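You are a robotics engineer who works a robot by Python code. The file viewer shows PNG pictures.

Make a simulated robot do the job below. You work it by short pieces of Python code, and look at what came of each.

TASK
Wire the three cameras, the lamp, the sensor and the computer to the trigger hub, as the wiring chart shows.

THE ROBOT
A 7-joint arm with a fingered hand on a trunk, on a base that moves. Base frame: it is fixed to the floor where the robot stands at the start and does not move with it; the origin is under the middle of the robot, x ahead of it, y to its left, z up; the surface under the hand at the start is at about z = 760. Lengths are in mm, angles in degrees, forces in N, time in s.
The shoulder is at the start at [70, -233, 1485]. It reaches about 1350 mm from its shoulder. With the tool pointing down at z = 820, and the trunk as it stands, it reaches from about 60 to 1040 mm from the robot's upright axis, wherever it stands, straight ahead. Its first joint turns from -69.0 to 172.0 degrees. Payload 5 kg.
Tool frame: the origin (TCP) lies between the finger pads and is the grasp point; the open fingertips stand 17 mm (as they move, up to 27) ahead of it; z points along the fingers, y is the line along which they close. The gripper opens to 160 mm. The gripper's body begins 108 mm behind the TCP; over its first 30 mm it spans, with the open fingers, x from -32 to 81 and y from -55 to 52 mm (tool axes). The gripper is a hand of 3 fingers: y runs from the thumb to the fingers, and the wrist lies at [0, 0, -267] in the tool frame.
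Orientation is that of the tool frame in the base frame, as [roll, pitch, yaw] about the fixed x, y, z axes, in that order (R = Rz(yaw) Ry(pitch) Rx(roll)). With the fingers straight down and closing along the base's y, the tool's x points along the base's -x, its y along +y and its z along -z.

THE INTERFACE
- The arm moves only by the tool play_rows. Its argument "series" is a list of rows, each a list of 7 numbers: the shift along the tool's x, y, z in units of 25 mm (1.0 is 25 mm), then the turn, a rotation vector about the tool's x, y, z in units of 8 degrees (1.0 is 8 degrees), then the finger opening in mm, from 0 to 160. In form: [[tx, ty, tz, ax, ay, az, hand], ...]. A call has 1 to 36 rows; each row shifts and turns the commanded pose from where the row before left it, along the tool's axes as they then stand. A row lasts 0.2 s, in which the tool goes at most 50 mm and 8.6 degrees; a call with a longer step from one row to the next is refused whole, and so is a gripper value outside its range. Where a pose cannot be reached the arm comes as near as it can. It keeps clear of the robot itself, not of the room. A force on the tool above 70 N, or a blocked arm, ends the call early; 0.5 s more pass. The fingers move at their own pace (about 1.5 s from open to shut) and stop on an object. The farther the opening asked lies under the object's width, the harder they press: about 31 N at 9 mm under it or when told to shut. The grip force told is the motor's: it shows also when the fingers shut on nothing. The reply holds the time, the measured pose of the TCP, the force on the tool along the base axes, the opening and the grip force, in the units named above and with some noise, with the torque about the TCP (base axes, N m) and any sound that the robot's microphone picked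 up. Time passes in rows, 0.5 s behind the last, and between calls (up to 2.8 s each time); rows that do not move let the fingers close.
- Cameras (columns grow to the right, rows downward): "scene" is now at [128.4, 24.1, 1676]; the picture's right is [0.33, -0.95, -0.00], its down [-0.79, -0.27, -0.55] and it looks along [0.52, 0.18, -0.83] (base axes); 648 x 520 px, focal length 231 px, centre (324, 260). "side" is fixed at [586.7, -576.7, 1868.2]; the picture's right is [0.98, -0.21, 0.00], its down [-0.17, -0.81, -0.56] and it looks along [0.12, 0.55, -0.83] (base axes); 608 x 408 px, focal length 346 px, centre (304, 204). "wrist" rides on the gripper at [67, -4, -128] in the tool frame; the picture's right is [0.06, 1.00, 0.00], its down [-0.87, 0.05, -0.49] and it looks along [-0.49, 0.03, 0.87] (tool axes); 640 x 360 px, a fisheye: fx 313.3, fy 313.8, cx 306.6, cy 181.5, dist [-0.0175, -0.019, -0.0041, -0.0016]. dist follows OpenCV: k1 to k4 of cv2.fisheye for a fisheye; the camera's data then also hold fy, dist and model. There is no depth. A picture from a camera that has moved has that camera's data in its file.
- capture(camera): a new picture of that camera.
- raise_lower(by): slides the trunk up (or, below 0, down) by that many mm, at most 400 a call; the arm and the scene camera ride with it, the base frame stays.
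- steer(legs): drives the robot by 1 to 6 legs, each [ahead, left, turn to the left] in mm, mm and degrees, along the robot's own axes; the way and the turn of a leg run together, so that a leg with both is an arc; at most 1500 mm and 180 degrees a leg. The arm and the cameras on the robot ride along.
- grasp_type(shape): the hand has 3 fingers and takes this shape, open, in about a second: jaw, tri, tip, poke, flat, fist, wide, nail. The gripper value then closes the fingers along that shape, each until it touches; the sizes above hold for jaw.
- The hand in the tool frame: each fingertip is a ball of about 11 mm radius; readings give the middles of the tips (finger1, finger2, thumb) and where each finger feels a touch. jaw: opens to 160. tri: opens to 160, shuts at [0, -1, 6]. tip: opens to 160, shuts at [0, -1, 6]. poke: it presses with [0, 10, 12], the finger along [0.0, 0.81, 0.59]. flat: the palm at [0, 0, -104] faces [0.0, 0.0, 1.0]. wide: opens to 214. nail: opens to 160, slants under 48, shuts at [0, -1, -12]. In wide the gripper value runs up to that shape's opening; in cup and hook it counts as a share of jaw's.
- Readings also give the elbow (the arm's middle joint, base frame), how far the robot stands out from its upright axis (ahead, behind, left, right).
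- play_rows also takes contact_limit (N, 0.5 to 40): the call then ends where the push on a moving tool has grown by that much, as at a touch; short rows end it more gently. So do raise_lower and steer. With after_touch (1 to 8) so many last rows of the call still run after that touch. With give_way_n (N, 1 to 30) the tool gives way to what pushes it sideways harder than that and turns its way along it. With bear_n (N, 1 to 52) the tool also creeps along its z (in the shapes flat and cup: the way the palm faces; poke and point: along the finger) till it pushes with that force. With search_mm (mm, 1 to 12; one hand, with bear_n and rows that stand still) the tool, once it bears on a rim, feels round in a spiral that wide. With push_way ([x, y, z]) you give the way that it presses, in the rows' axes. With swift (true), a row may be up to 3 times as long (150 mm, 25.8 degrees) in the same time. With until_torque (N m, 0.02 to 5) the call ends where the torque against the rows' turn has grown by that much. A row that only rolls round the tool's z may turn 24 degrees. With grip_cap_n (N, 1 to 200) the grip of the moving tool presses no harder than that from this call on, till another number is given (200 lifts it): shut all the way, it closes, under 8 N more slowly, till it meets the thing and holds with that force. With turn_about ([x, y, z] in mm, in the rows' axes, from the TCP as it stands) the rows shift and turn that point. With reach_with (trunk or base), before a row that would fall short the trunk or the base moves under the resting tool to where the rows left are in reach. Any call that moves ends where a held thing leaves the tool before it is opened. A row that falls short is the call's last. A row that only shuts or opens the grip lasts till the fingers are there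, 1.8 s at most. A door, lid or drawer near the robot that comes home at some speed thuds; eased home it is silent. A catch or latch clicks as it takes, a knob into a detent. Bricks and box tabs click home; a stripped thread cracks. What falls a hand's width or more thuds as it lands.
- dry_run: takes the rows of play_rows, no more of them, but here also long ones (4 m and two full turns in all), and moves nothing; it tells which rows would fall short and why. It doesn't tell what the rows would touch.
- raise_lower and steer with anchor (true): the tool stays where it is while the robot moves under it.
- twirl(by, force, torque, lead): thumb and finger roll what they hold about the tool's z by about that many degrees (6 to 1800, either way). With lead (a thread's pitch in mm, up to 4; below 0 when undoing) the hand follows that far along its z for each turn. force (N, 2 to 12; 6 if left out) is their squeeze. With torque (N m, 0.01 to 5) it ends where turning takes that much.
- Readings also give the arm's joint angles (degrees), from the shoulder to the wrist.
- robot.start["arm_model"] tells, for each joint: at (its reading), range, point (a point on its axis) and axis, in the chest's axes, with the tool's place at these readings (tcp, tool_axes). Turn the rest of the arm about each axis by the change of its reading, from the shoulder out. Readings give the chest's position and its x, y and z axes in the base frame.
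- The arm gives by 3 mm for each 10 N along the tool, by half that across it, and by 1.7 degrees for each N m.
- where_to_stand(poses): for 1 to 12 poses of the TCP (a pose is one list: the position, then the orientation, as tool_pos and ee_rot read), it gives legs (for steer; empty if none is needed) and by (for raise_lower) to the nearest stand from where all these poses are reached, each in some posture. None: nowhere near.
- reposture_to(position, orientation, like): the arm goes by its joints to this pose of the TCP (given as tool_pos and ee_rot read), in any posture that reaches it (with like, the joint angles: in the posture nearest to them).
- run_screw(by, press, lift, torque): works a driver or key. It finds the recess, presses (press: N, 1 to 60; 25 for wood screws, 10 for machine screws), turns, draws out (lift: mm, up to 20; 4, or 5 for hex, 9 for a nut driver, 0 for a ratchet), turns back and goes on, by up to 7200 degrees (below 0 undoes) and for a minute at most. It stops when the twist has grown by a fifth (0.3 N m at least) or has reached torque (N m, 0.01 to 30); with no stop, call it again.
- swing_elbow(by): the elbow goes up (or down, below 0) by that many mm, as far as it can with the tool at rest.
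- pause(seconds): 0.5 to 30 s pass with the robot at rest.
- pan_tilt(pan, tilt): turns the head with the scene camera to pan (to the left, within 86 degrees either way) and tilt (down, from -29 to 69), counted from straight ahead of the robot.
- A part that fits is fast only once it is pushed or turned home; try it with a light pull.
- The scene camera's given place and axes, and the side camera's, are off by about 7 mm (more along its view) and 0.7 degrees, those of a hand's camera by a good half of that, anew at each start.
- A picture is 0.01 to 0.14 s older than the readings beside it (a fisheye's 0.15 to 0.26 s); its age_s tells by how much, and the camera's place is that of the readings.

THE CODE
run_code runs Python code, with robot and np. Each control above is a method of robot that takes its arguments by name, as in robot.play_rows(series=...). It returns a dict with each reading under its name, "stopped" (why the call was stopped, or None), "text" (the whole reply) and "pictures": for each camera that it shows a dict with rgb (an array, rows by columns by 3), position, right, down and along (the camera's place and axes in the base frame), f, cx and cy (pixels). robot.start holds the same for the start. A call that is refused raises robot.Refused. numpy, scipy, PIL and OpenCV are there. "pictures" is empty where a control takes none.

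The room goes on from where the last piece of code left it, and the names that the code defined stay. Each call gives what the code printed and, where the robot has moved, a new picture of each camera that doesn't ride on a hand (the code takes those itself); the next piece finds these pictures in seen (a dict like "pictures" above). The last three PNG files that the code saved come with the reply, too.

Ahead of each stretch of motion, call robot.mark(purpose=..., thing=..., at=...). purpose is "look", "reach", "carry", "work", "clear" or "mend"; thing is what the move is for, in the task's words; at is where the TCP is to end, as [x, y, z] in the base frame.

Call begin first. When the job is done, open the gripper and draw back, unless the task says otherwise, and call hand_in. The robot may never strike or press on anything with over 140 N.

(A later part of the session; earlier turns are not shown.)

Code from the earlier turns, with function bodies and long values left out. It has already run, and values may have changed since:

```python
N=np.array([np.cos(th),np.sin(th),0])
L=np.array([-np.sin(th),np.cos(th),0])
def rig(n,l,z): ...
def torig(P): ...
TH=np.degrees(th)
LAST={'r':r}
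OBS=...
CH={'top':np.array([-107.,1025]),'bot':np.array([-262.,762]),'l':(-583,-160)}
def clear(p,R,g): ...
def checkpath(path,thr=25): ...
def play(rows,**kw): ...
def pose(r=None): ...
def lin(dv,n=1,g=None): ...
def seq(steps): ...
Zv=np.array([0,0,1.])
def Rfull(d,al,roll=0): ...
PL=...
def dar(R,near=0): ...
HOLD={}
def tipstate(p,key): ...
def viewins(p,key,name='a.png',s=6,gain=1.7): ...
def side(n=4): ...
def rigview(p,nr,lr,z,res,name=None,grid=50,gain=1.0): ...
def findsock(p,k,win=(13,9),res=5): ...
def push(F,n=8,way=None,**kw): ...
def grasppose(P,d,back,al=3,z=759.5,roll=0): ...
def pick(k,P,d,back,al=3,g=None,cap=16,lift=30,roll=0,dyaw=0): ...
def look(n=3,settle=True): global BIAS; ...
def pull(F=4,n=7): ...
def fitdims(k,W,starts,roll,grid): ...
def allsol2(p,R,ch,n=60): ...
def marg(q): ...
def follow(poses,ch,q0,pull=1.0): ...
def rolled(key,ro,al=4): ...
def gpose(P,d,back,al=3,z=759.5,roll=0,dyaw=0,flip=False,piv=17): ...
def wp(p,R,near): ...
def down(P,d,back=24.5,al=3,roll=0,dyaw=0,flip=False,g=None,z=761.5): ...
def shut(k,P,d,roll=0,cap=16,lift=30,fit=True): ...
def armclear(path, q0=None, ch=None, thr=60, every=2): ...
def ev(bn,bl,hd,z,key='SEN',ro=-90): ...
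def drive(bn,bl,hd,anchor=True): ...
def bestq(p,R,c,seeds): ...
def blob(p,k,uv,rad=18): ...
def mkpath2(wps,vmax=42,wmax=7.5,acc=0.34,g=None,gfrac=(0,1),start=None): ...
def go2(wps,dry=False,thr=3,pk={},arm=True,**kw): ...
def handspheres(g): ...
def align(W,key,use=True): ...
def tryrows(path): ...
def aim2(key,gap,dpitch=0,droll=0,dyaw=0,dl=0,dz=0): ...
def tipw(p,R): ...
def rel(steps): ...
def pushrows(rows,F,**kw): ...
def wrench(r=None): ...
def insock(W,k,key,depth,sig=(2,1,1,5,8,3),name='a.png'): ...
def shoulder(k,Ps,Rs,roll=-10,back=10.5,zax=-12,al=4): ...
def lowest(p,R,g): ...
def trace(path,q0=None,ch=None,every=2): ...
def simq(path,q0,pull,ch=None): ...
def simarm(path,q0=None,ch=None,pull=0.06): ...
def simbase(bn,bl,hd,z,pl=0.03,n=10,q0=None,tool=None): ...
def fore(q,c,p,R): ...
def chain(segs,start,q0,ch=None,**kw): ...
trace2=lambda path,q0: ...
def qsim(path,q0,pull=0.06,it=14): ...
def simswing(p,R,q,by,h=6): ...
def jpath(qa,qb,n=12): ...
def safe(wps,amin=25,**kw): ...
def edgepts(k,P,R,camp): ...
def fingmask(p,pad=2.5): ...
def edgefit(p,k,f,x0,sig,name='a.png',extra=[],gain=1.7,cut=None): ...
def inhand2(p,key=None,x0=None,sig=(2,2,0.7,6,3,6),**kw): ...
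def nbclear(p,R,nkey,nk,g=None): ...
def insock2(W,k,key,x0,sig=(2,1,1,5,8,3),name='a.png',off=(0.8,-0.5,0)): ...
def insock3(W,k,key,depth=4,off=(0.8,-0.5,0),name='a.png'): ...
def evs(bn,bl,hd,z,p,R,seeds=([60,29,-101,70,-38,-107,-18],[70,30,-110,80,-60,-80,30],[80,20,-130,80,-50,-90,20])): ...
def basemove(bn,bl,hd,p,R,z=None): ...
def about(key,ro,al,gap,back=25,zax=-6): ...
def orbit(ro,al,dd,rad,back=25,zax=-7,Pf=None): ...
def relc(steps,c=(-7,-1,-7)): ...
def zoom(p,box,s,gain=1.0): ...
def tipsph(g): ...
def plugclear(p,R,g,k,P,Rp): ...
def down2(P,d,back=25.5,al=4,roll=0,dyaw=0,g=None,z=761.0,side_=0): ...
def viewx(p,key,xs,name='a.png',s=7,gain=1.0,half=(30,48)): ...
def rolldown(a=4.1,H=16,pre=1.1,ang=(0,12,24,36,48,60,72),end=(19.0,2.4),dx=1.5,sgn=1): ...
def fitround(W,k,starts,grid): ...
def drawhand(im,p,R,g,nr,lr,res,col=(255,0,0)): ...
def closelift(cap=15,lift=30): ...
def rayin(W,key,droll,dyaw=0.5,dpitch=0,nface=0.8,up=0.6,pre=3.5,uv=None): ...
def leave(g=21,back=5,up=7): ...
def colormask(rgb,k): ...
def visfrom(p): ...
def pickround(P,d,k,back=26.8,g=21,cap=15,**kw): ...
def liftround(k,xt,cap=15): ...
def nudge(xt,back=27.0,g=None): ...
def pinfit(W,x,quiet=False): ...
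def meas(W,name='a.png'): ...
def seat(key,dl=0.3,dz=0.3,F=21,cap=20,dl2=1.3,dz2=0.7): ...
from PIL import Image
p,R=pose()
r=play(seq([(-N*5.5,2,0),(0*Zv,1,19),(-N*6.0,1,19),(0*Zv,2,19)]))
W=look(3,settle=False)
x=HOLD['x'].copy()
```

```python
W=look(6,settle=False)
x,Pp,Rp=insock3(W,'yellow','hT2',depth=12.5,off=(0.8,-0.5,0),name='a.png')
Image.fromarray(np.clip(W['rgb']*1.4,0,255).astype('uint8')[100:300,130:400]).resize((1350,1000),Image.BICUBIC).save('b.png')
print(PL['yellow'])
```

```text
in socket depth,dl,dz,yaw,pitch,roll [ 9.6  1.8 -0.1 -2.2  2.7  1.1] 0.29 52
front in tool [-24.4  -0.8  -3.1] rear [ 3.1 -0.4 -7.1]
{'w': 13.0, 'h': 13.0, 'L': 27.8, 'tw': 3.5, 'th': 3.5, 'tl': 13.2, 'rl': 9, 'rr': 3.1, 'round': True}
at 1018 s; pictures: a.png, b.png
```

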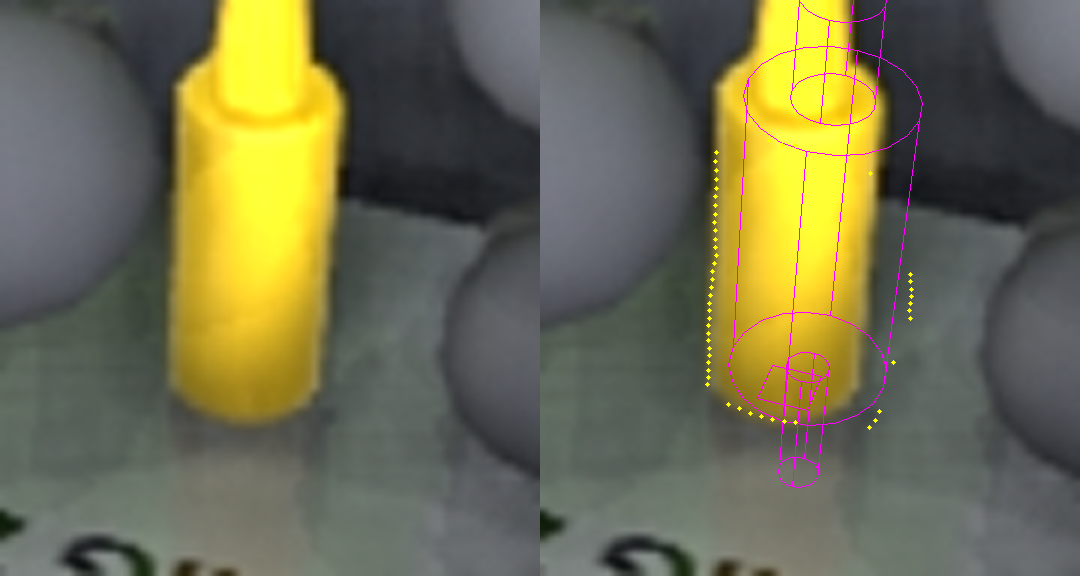

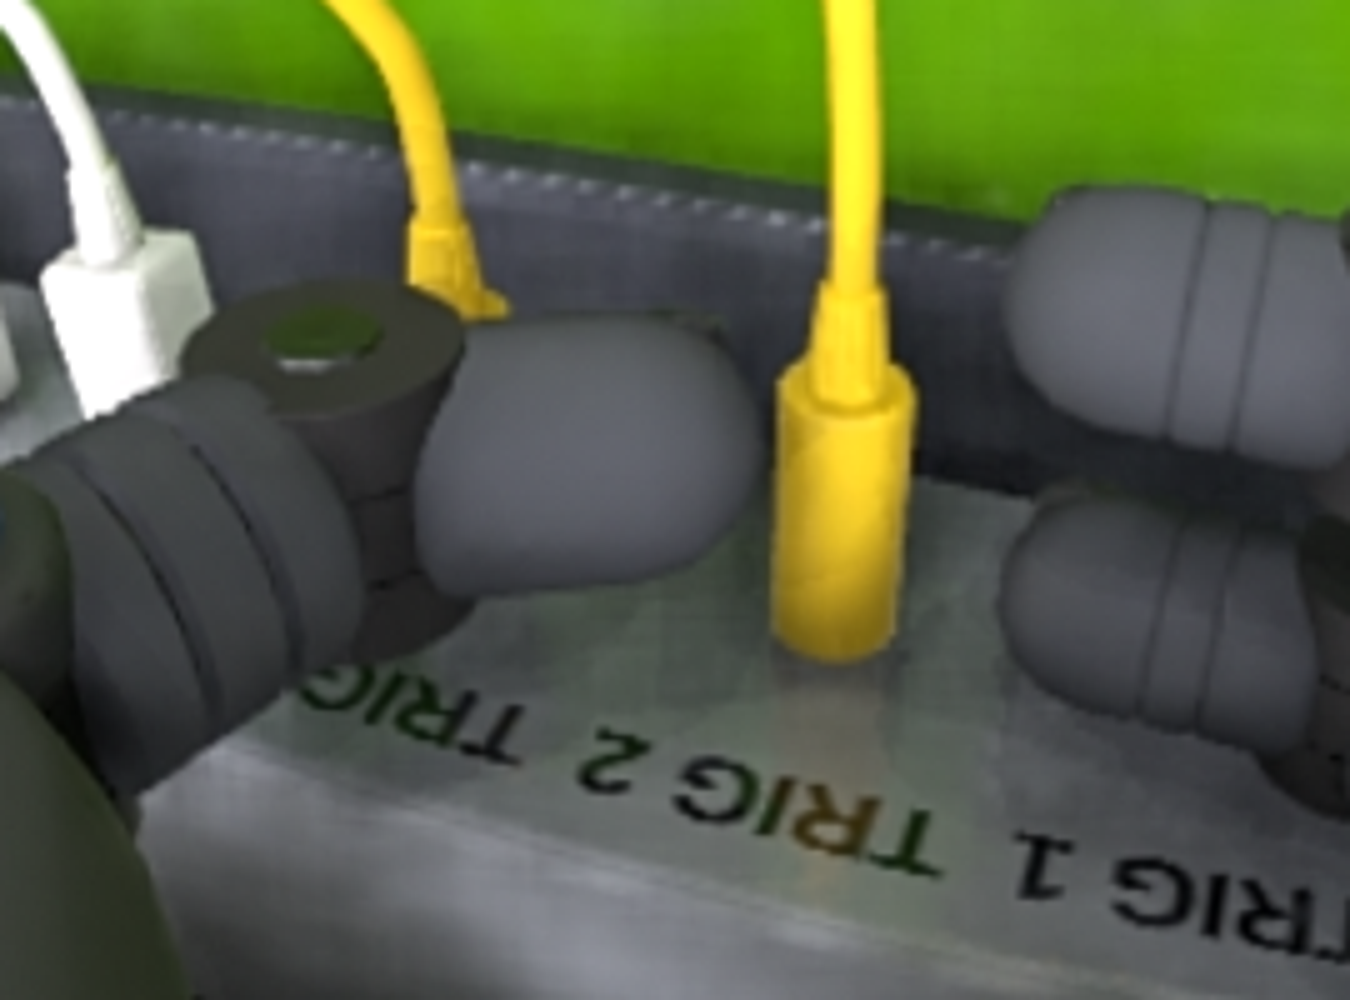

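```python
p,R=pose()
robot.mark(purpose='work',thing='yellow trigger plug into hub TRIG 2',at=[float(v) for v in p])
r=play(seq([(-N*3.3-R[:,1]*1.0+R[:,2]*0.3,1,17),(0*Zv,1,0)]),grip_cap_n=8); wrench()
r=play(lin([0,0,0],2,0),grip_cap_n=20); wrench(); print(r['touch'],r['fingertips'])
W=look(3,settle=False); T=tipstate(W,'hT2'); x=HOLD['x'].copy(); x[0]=-28.5; HOLD['x']=x; viewx(W,'hT2',[x],half=(40,70),s=5,gain=1.5,name='a.png')
```

```text
t1019.8 pos[561.  494.5 804.6] rig[-29.8  62.8 804.6] d19.6 al5.2 roll-14.7 F(n,l,z)[-0.7 -0.1  0.8] M[0.0, 0.0, 0.06] w3.1 ff6.8 q[  82   24 -118   71  -59  -13   26] el[ 225  339 1389] 
   > touch: [-, [-17.1, 5.3, -3.2], [-5.5, -7.5, -2.0]]
   > joints allow a turn about the tool's z of: [170.0, -210.0]
F nlz [-0.7 -0.1  0.8] M nlz [0.   0.   0.06]
t1020.7 pos[561.  494.4 804.9] rig[-29.9  62.7 804.9] d19.6 al5.2 roll-14.7 F(n,l,z)[-0.1  0.8  1.3] M[0.0, -0.03, 0.05] w1.3 ff14.1 q[  82   24 -118   71  -59  -13   26] el[ 225  339 1389] 
   > mean force: [-0.44, 0.37, 1.35]
   > touch: [-, [-17.9, 5.8, -2.7], [-6.4, -6.2, -1.7]]
   > joints allow a turn about the tool's z of: [170.0, -210.0]
F nlz [-0.3  0.5  1.4] M nlz [-0.01 -0.03  0.05]
[None, [-17.9, 5.8, -2.7], [-6.4, -6.2, -1.7]] [[15.4, 7.4, -13.1], [-14.6, 13.2, -11.6], [0.7, -14.1, -12.5]]
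tip n 8.6 dl -0.4 dz 1.2  yaw/pitch/roll [  0.8   0.  -14.9]
at 1021 s; pictures: scene, side, a.png
```

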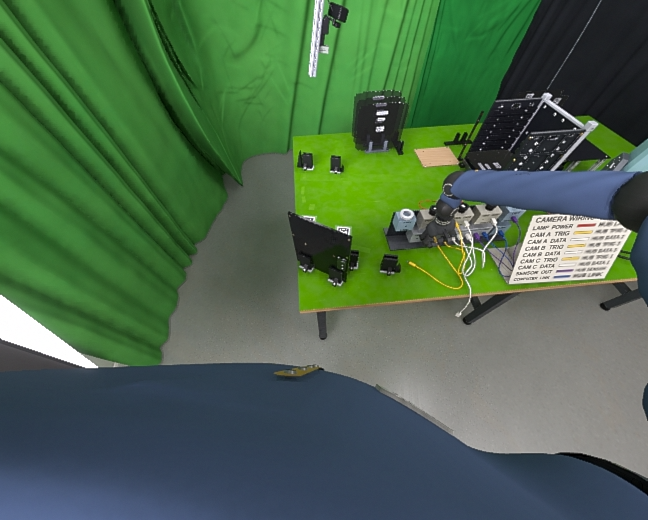

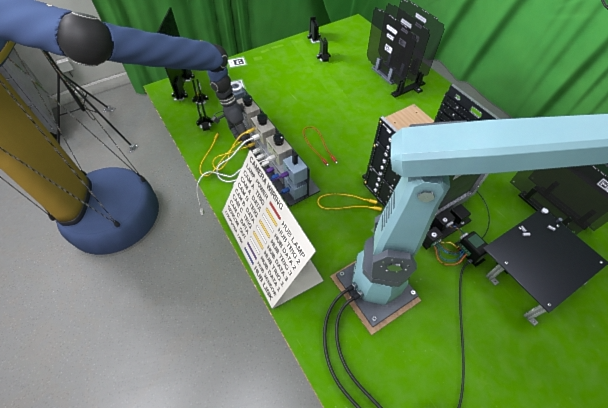

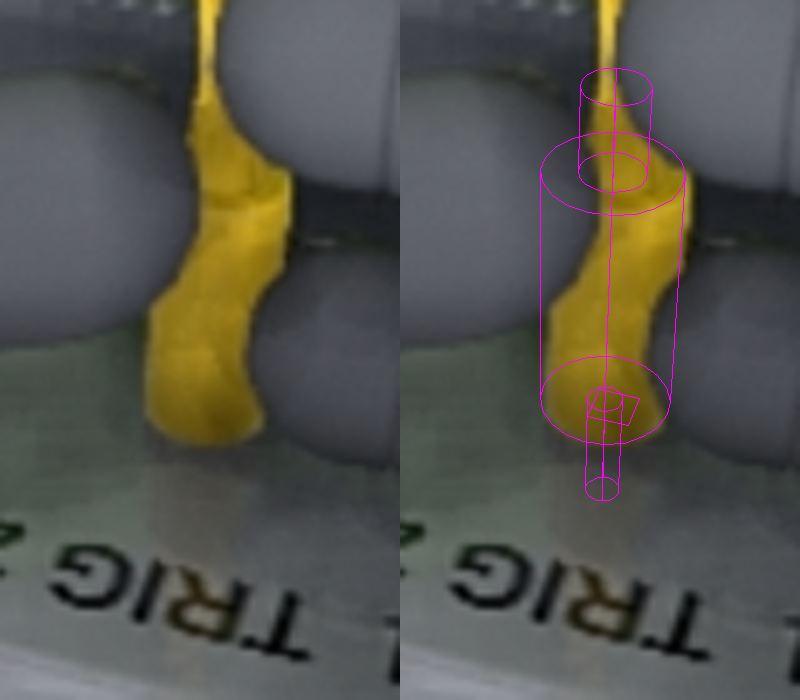

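```python
r=pushrows(seq([(L*0.5,3,None),(0*Zv,7,None)]),20,grip_cap_n=20); wrench(); print(r['touch'],r['fingertips'])
W=look(3,settle=False); T=tipstate(W,'hT2'); viewx(W,'hT2',[HOLD['x']],half=(40,70),s=5,gain=1.5,name='a.png')
```

```text
t1022.8 pos[563.9 491.  805.5] rig[-28.3  58.5 805.5] d19.7 al4.9 roll-14.7 F(n,l,z)[-19.7  -0.1   3.7] M[0.0, -0.09, 0.04] w0.0 ff20.0 q[  81   23 -118   70  -59  -13   25] el[ 225  342 1388] 
   > mean force: [-18.75, -6.44, 3.8]
   > touch: [[9.0, 0.0, -2.7], [-17.0, 5.1, -3.0], [-4.6, -6.2, -3.7]]
   > joints allow a turn about the tool's z of: [170.0, -210.0]
F nlz [-19.8   0.4   3.8] M nlz [-0.03 -0.08  0.04]
[[9.0, 0.0, -2.7], [-17.0, 5.1, -3.0], [-4.6, -6.2, -3.7]] [[14.6, 8.0, -12.6], [-14.9, 12.0, -11.6], [0.2, -14.0, -12.4]]
tip n 12.8 dl -0.8 dz -0.3  yaw/pitch/roll [  0.7   0.2 -14.9]
at 1023 s; pictures: scene, side, a.png
```

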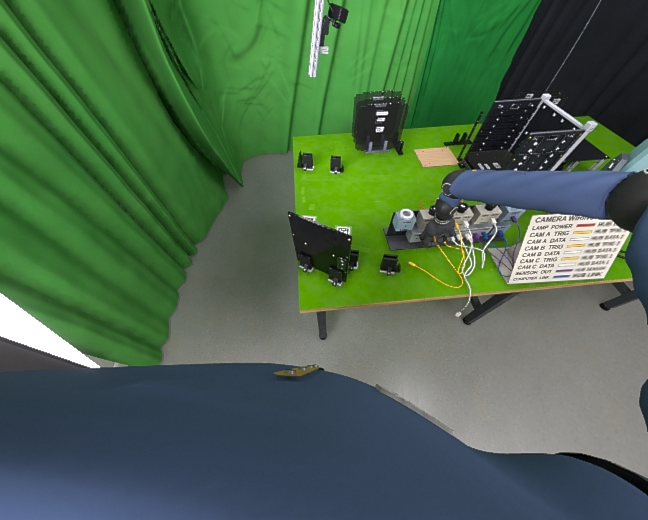

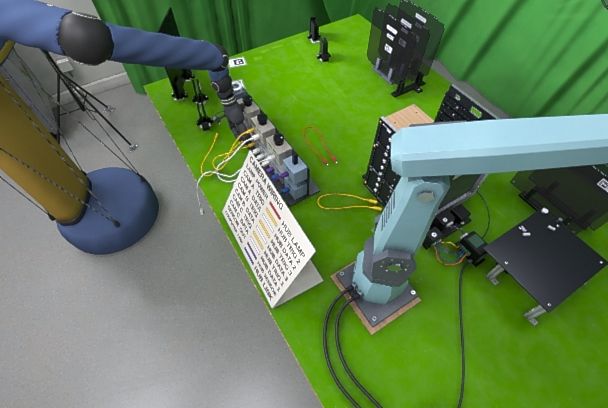

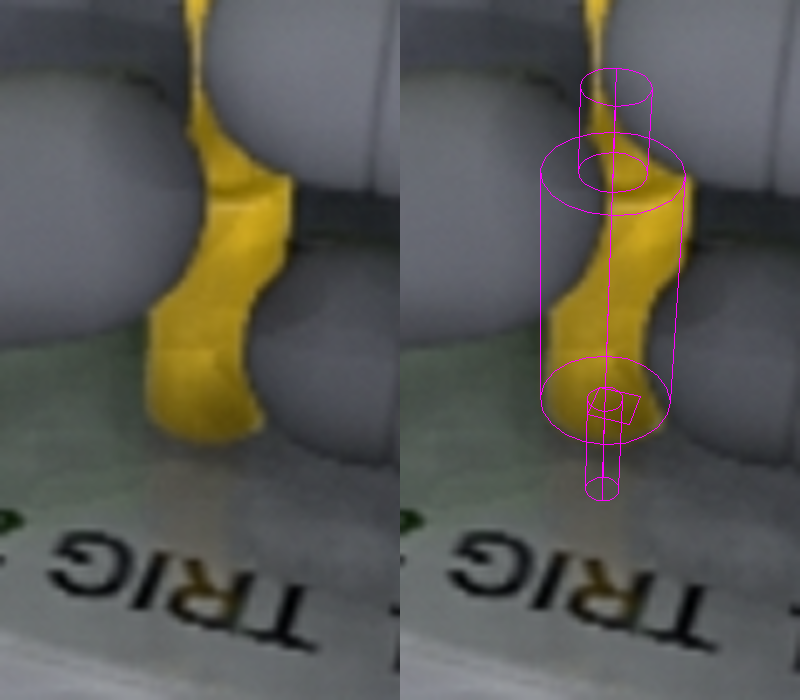

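```python
r=pull(3.5,9); wrench()
W=look(3,settle=False); T=tipstate(W,'hT2'); viewx(W,'hT2',[HOLD['x']],half=(40,70),s=5,gain=1.5,name='a.png')
```

```text
t1025.0 pos[561.2 493.9 804.3] rig[-29.9  62.2 804.3] d19.6 al5.3 roll-14.6 F(n,l,z)[ 1.3 -0.9  1.7] M[0.05, 0.01, 0.01] w0.0 ff20.3 q[  81   24 -118   71  -59  -13   26] el[ 224  336 1387] 
   > mean force: [3.05, 0.27, 1.27]
   > touch: [-, [-14.2, 4.0, -2.7], [-6.1, -7.4, -1.4]]
   > joints allow a turn about the tool's z of: [170.0, -210.0]
F nlz [ 3.  -0.8  1.3] M nlz [ 0.05 -0.01  0.01]
tip n 12.0 dl 2.2 dz 0.1  yaw/pitch/roll [  0.8   0.1 -14.8]
at 1025 s; pictures: scene, side, a.png
```

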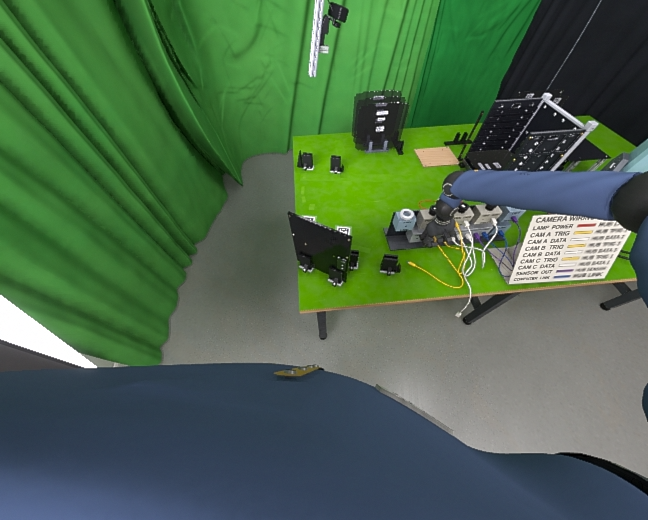

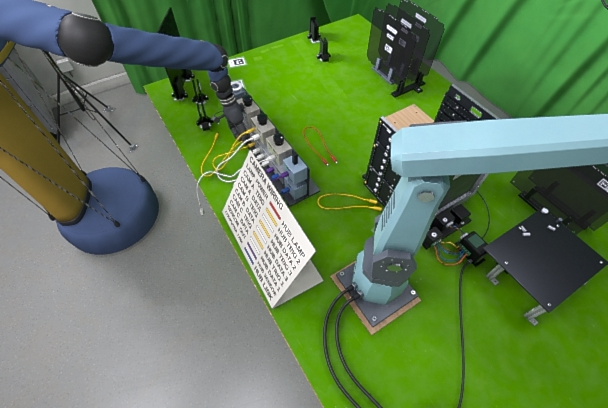

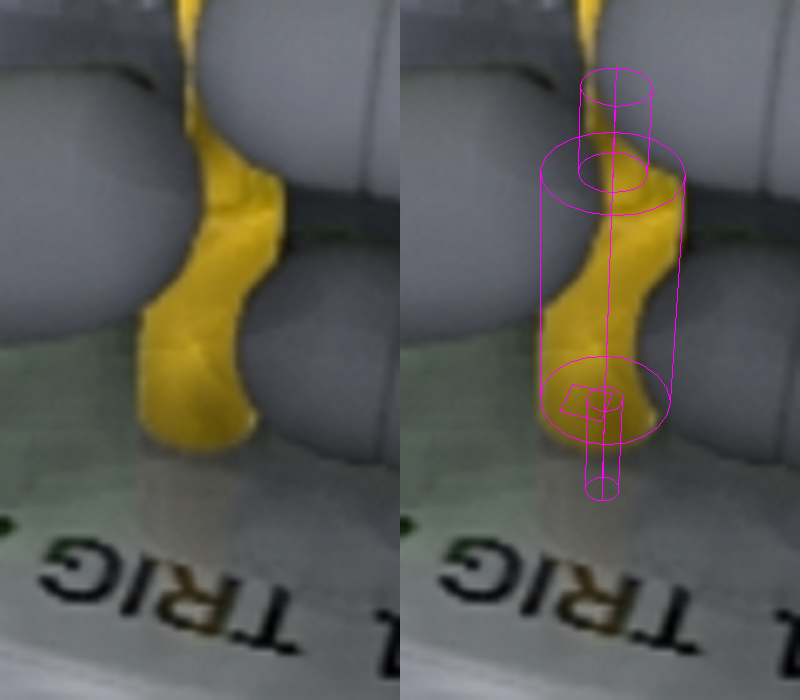

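```python
p,R=pose()
robot.mark(purpose='clear',thing='yellow trigger plug in hub TRIG 2',at=[float(v) for v in p-N*5-R[:,2]*7])
r=leave()
print(OBS); print(CH)
```

```text
t1026.4 pos[554.8 492.4 810.9] rig[-36.5  62.9 810.9] d19.6 al5.3 roll-14.7 F(n,l,z)[ 0.4 -0.   0.4] M[-0.03, -0.02, 0.02] w20.7 ff0.0 q[  82   25 -118   72  -60  -14   26] el[ 220  327 1392] 
   > joints allow a turn about the tool's z of: [160.0, -210.0]
{'rig': (0, 68, -300, 258, 760, 941), 'lens': (10, 48, -275, 255, 940, 978), 'clamp1': (-155, -104, 272, 340, 760, 892), 'clamp2': (-115, -50, 425, 490, 760, 892), 'plate': (-200, 0, 515, 650, 760, 1160), 'box': (280, 620, -640, -330, 760, 1125), 'cyanbase': (-55, 152, -848, -620, 760, 790), 'cyan': (-30, 170, -800, -640, 760, 1460), 'cyanlink': (0, 800, -800, -630, 1300, 1480), 'block': (-200, -70, -540, -280, 760, 906), 'light': (250, 800, 520, 650, 1330, 1900), 'cyanfoot': (-15, 150, -800, -645, 760, 900), 'ctrl': (-255, -35, -1450, -1092, 760, 880), 'clamp1b': (-142, -105, 241, 330, 760, 800), 'clamp1c': (-160, -82, 283, 315, 760, 785)}
{'top': array([-106., 1025.]), 'bot': array([-260.,  762.]), 'l': (-622, -197)}
at 1026 s; pictures: scene, side
```

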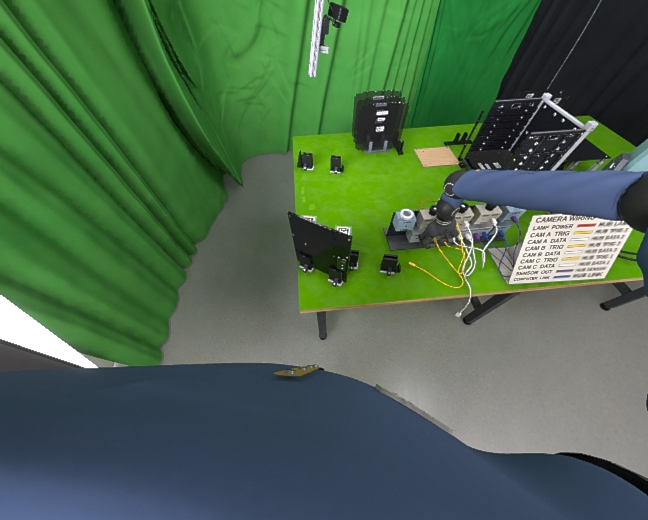

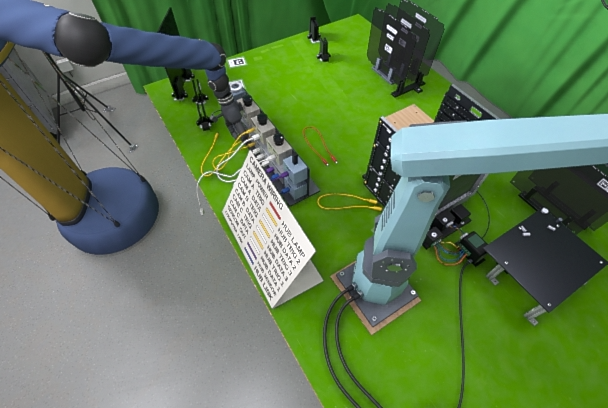

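```python
S=side(8)
rigview(S,(-20,420),(-700,100),763,1.6,'a.png')
Image.fromarray(np.clip(S['rgb'],0,255).astype('uint8')[100:260,280:440]).resize((1120,1120),Image.BICUBIC).save('b.png')
rigview(S,(-330,30),(-300,350),763,1.8,'c.png')
```

```text
at 1026 s; pictures: a.png, b.png, c.png
```

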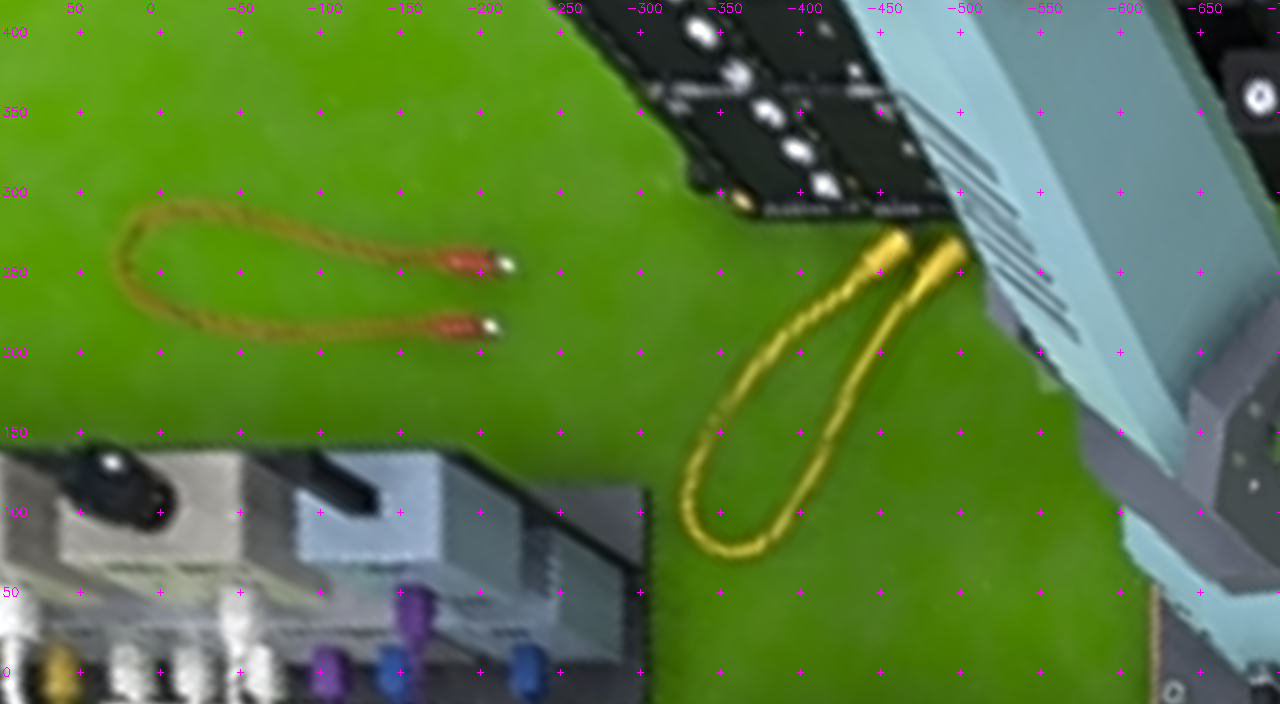

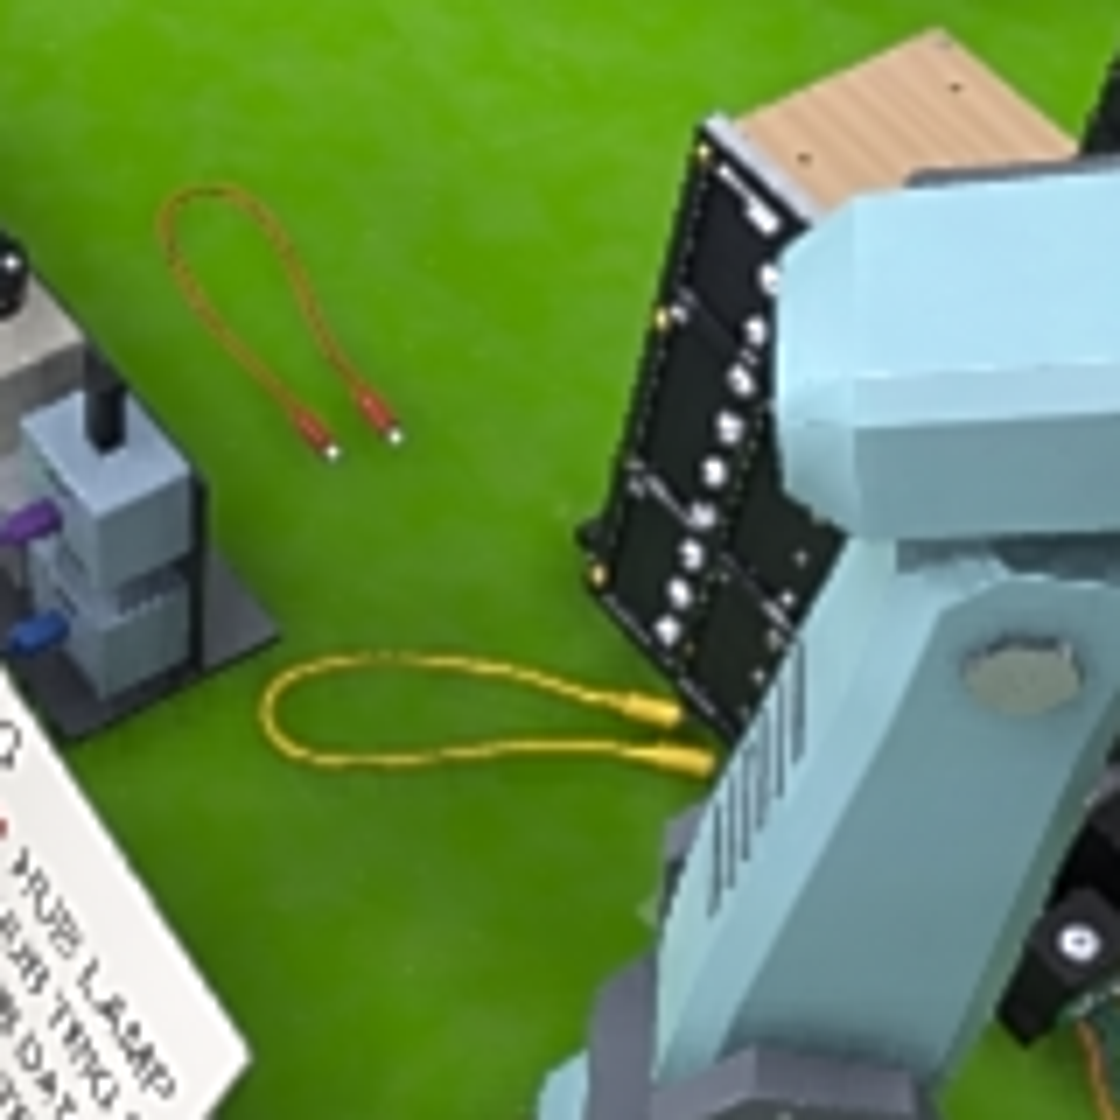

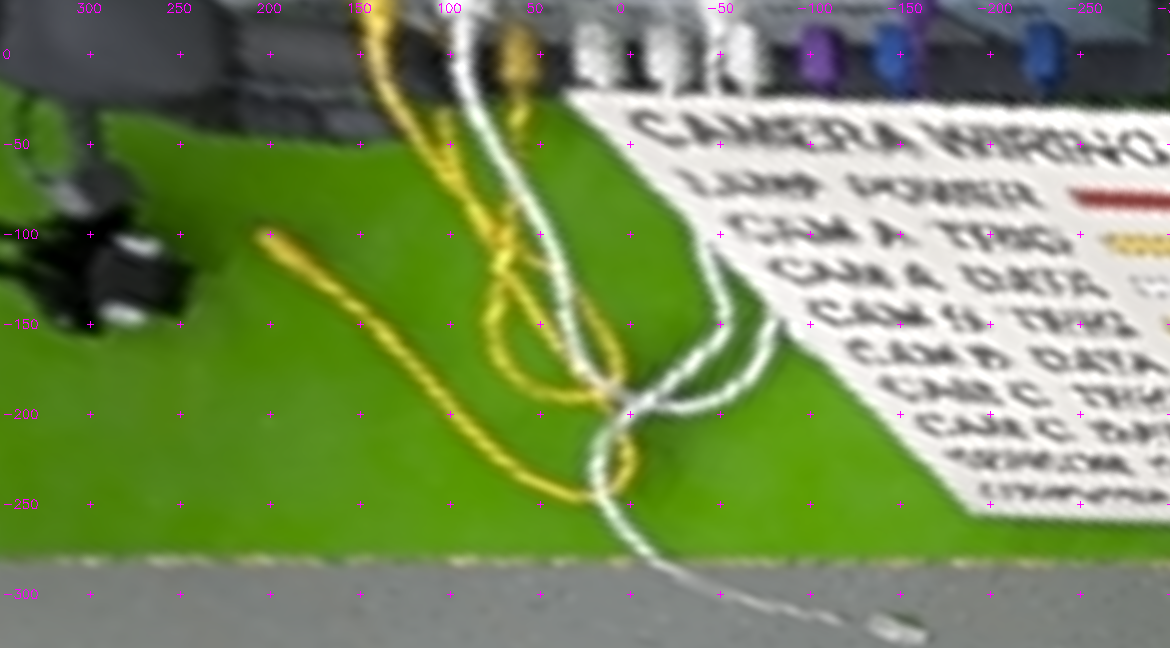

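```python
PS={'pinch':(rig(172,-437,761),Rfull(TH-22,4,0)),'dragend':(rig(72,-455,770),Rfull(TH-18,4,0)),'pick':(rig(145,-500,761),Rfull(TH-35,3,0)),'up':(rig(60,-400,1250),Rfull(TH-10,10,0)),'high':(rig(-20,-200,1460),Rfull(TH,20,0))}
for k,(p,R) in PS.items(): print(k,{a:round(float(b)) for a,b in clear(p,R,15).items() if b<80})
for bl in (0,100,200,-100):
  for hd in (-20,-4,10):
    o=[evs(-620,bl,hd,1487,*PS[k]) for k in PS]
    print(bl,hd,[None if v is None else (v[0],v[1][0],v[1][1]) for v in o], None if o[0] is None else o[0][1][3])
```

```text
pinch {'box': 62}
dragend {'rig': 79, 'block': 50}
pick {'box': 78, 'cyanbase': 61, 'cyan': 74, 'cyanfoot': 79}
up {}
high {}
0 -20 [(15, 'chart', 57), (12, 'chart', 33), (17, 'chart', 22), None, None] [ 59.  -8. -68.  32. -69. -38.   8.]
0 -4 [(13, 'chart', 68), (14, 'chart', 44), (12, 'chart', 57), (13, 'cyanlink', 152), None] [ 61.  15. -80.  54. -71. -25.  30.]
0 10 [(15, 'cyan', 63), (16, 'chart', 52), (14, 'cyan', 35), (8, 'cyanlink', 136), None] [ 60.  34. -82.  68. -69. -21.  40.]
100 -20 [(15, 'chart', 66), (14, 'chart', 36), (18, 'chart', 52), (15, 'cyanlink', 182), None] [ 60.  -8. -55.  20. -63. -43. -12.]
100 -4 [(16, 'chart', 77), (17, 'chart', 45), (14, 'chart', 64), (12, 'cyanlink', 170), None] [ 64.  18. -82.  47. -68. -19.  22.]
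100 10 [(18, 'box', 83), (19, 'chart', 52), (16, 'cyan', 73), (6, 'cyanlink', 157), None] [ 62.  38. -84.  62. -66. -16.  32.]
200 -20 [None, (17, 'chart', 42), None, (14, 'cyanlink', 193), None] None
200 -4 [(18, 'box', 83), (19, 'chart', 47), (17, 'chart', 78), (10, 'cyanlink', 185), None] [ 66.  18. -86.  35. -66. -11.  12.]
200 10 [(21, 'box', 83), (22, 'chart', 54), (19, 'chart', 83), (4, 'cyanlink', 177), None] [ 64.  40. -87.  53. -63.  -9.  23.]
-100 -20 [(12, 'chart', 43), (10, 'chart', 32), (10, 'chart', 35), None, None] [ 55. -11. -66.  38. -71. -45.  15.]
-100 -4 [(11, 'chart', 62), (13, 'chart', 46), (9, 'cyan', 30), None, None] [ 59.  11. -79.  57. -73. -30.  37.]
-100 10 [(13, 'cyan', 22), (14, 'cyan', 33), (12, 'cyan', -2), None, None] [ 60.  29. -82.  71. -71. -25.  47.]
at 1026 s; pictures: none, as the robot has not moved
```

```python
print(robot.start['arm_model'][0] if isinstance(robot.start['arm_model'],list) else [j['range'] for j in robot.start['arm_model']['joints']] if 'joints' in robot.start['arm_model'] else robot.start['arm_model'].keys())
HOLD['x']=np.array([-27.5,-1.4,-2.8,1.0,5,0])
PS['hT1']=aim2('hT1',-12,droll=-15); PS['CT']=aim2('CT',-12,droll=-5)
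for al in (30,45,60,75):
    PS['h%d'%al]=(rig(-20,-150,1460),Rfull(TH,al,0))
for bn,bl,hd in [(-620,200,5),(-620,250,5),(-620,300,10),(-620,400,0),(-700,400,-4),(-700,500,-4),(-765,665,-4),(-620,500,-10)]:
  for z in (1487,1545):
    ks=['pinch','pick','up','h30','h45','h60','h75','hT1','CT']
    o=[evs(bn,bl,hd,z,*PS[k]) for k in ks]
    print(bn,bl,hd,z,{k:None if v is None else (v[0],v[1][1]) for k,v in zip(ks,o)})
```

```text
dict_keys(['at', 'range', 'point', 'axis', 'slides', 'tcp', 'tool_axes'])
-620 200 5 1487 {'pinch': (20, 83), 'pick': (18, 80), 'up': (7, 180), 'h30': None, 'h45': None, 'h60': None, 'h75': None, 'hT1': (4, 61), 'CT': (12, 135)}
-620 200 5 1545 {'pinch': (24, 83), 'pick': (22, 95), 'up': (8, 179), 'h30': None, 'h45': None, 'h60': None, 'h75': None, 'hT1': (10, 61), 'CT': (13, 135)}
-620 250 5 1487 {'pinch': (21, 83), 'pick': (19, 86), 'up': (6, 187), 'h30': None, 'h45': (7, 424), 'h60': None, 'h75': None, 'hT1': (5, 61), 'CT': (12, 135)}
-620 250 5 1545 {'pinch': (25, 83), 'pick': (17, 104), 'up': (7, 186), 'h30': (7, 434), 'h45': (5, 423), 'h60': None, 'h75': None, 'hT1': (11, 61), 'CT': (13, 134)}
-620 300 10 1487 {'pinch': (23, 83), 'pick': (21, 94), 'up': (3, 192), 'h30': (2, 438), 'h45': (4, 429), 'h60': (0, 441), 'h75': None, 'hT1': None, 'CT': (11, 134)}
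-620 300 10 1545 {'pinch': (24, 83), 'pick': (16, 104), 'up': (4, 192), 'h30': (3, 437), 'h45': (5, 430), 'h60': None, 'h75': None, 'hT1': None, 'CT': (13, 134)}
-620 400 0 1487 {'pinch': None, 'pick': None, 'up': (7, 198), 'h30': (7, 489), 'h45': (12, 489), 'h60': (12, 502), 'h75': (7, 493), 'hT1': None, 'CT': (13, 135)}
-620 400 0 1545 {'pinch': None, 'pick': None, 'up': (8, 198), 'h30': (8, 488), 'h45': (16, 493), 'h60': (10, 505), 'h75': (7, 493), 'hT1': (9, 61), 'CT': (15, 136)}
-700 400 -4 1487 {'pinch': None, 'pick': None, 'up': (8, 198), 'h30': (12, 499), 'h45': (18, 500), 'h60': (22, 504), 'h75': (17, 493), 'hT1': (9, 61), 'CT': (13, 137)}
-700 400 -4 1545 {'pinch': None, 'pick': None, 'up': (9, 198), 'h30': (13, 497), 'h45': (21, 501), 'h60': (20, 506), 'h75': (17, 493), 'hT1': (9, 61), 'CT': (15, 137)}
-700 500 -4 1487 {'pinch': None, 'pick': None, 'up': (6, 198), 'h30': (11, 504), 'h45': (22, 508), 'h60': (29, 512), 'h75': (25, 493), 'hT1': (10, 61), 'CT': (15, 137)}
-700 500 -4 1545 {'pinch': None, 'pick': None, 'up': (8, 198), 'h30': (13, 504), 'h45': (26, 508), 'h60': (28, 512), 'h75': (24, 493), 'hT1': (10, 61), 'CT': (17, 137)}
-765 665 -4 1487 {'pinch': None, 'pick': None, 'up': None, 'h30': (14, 504), 'h45': (28, 508), 'h60': (45, 512), 'h75': (47, 493), 'hT1': (14, 61), 'CT': (18, 137)}
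-765 665 -4 1545 {'pinch': None, 'pick': None, 'up': None, 'h30': (17, 504), 'h45': (32, 508), 'h60': (48, 512), 'h75': (47, 493), 'hT1': (18, 61), 'CT': (21, 137)}
-620 500 -10 1487 {'pinch': None, 'pick': None, 'up': (8, 198), 'h30': (12, 499), 'h45': (23, 499), 'h60': (24, 499), 'h75': (20, 493), 'hT1': (11, 61), 'CT': (15, 137)}
-620 500 -10 1545 {'pinch': None, 'pick': None, 'up': (10, 198), 'h30': (13, 504), 'h45': (27, 508), 'h60': (23, 512), 'h75': (20, 493), 'hT1': (11, 61), 'CT': (17, 137)}
at 1026 s; pictures: none, as the robot has not moved
```

```python
w1=[(rig(-55,105,825),Rfull(TH,7,-14)),(rig(-90,125,900),Rfull(TH-3,10,-8)),(rig(-85,85,1010),Rfull(TH-12,10,0)),(rig(-60,20,1090),Rfull(TH-22,8,0))]
path=mkpath2(w1,g=14); o=simarm(path); print(len(path),checkpath(path,40),o, tryrows(path))
c,pe,Re=basemove(-620,200,5,*path[-1][:2]); print(torig(pe),dar(Re))
w2=[(rig(160,-400,960),Rfull(TH-20,6,0)),(rig(168,-434,830),Rfull(TH-22,4,0))]
chain([w2],(pe,Re),o[3],c)
```

```text
11 {'rig': (15, 0), 'lens': (30, 0)} ('lens', 78, 0.0, array([  96.,   39., -105.,   85.,  -74.,   -0.,   43.]), array([-512.,  -70., 1519.])) every row is in reach
[ 178.9217779  -317.76849514 1090.        ] (np.float64(7.131314083241023), np.float64(8.000000000000002), np.float64(0.0))
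9 {} ('box', 87, 0.0, array([  78.,   36., -108.,   60.,  -60.,    1.,   34.]), array([-238., -452., 1375.]))
at 1026 s; pictures: scene, side
```

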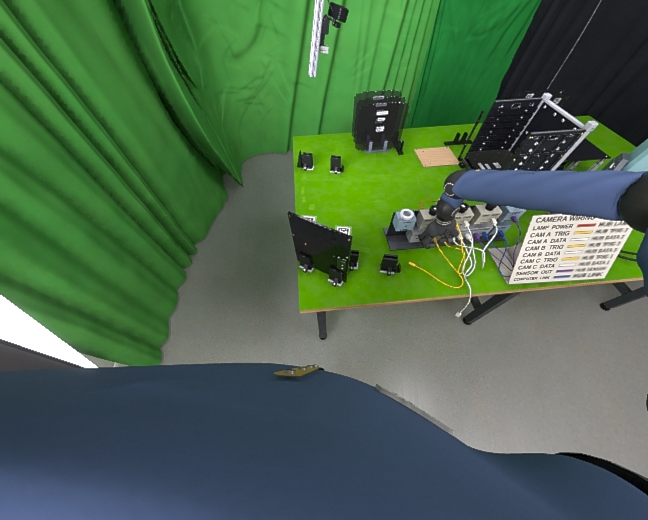

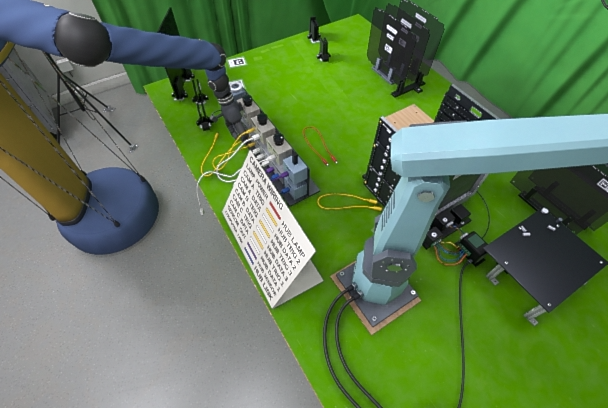

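```python
robot.mark(purpose='reach',thing='third yellow trigger cable',at=[float(v) for v in rig(172,-437,761)])
w1=[(rig(-55,105,825),Rfull(TH,7,-14)),(rig(-90,125,900),Rfull(TH-3,10,-8)),(rig(-90,85,1010),Rfull(TH-12,10,0)),(rig(-80,20,1095),Rfull(TH-26,8,0))]
r=safe(w1,g=14,vmax=38,acc=0.3)
if r is not None and not r['stopped']:
    r=drive(-620,200,5,anchor=False)
```

```text
arm ('lens', 77, 0.0, array([  96.,   41., -104.,   88.,  -75.,   -1.,   49.]), array([-528.,  -78., 1522.]))
near: {'rig': (14, 0)}
t1029.4 pos[ 530.3  439.  1097.1] rig[ -77.8   21.1 1097.1] d-6.1 al7.8 roll-0.2 F(n,l,z)[ 0.3 -0.5  0.6] M[0.01, 0.03, -0.01] w13.4 ff0.1 q[ 101   40 -110   89  -72    2   51] el[ 140  202 1551] 
   > joints allow a turn about the tool's z of: [120.0, -230.0]
t1033.0 pos[ 875.2  191.4 1095.4] rig[ 161.5 -329.6 1095.4] d3.0 al7.8 roll-0.2 F(n,l,z)[ 0.7  0.3 -0.2] M[0.02, 0.0, 0.0] w13.4 ff0.1 q[ 100   40 -110   89  -72    2   51] el[ 527 -101 1553] 
base [-616.  200.] 4.8
at 1033 s; pictures: scene, side
```

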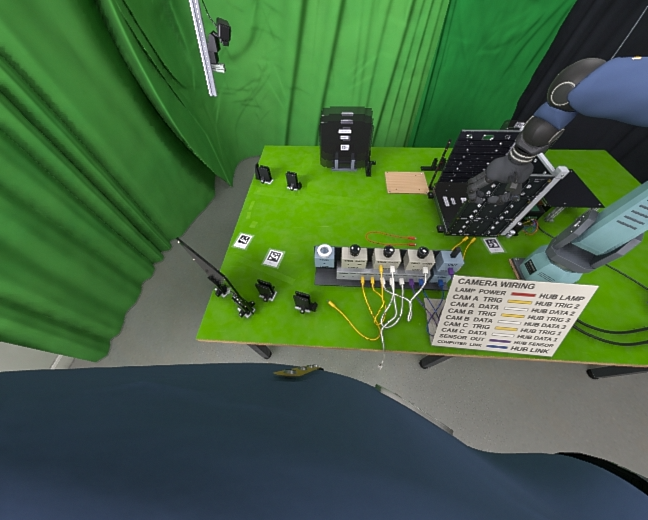

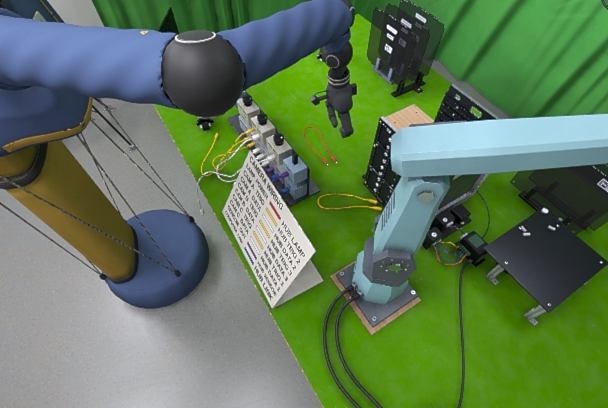

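```python
W0=look(3,settle=False)
w2=[(rig(158,-400,965),Rfull(TH-20,6,0)),(rig(168,-434,850),Rfull(TH-22,4,0))]
r=safe(w2,g=14)
W=look(3)
rigview(W,(-20,320),(-640,-260),761.5,3,'a.png')
Image.fromarray(np.clip(W['rgb']*1.2,0,255).astype('uint8')).resize((1280,720)).save('b.png')
rigview(W0,(-20,320),(-640,-100),761.5,2.2,'c.png')
```

```text
arm ('box', 87, 0.0, array([  81.,   36., -111.,   63.,  -60.,    2.,   37.]), array([-237., -466., 1394.]))
t1035.3 pos[916.1  94.4 851.7] rig[ 166.7 -434.7  851.7] d-2.0 al4.0 roll0.1 F(n,l,z)[ 0.2 -0.2 -0.3] M[0.04, -0.02, -0.02] w13.4 ff0.1 q[  84   36 -115   66  -58    4   40] el[ 546  -67 1413] 
   > joints allow a turn about the tool's z of: [150.0, -220.0]
at 1036 s; pictures: scene, side, a.png, b.png, c.png
```

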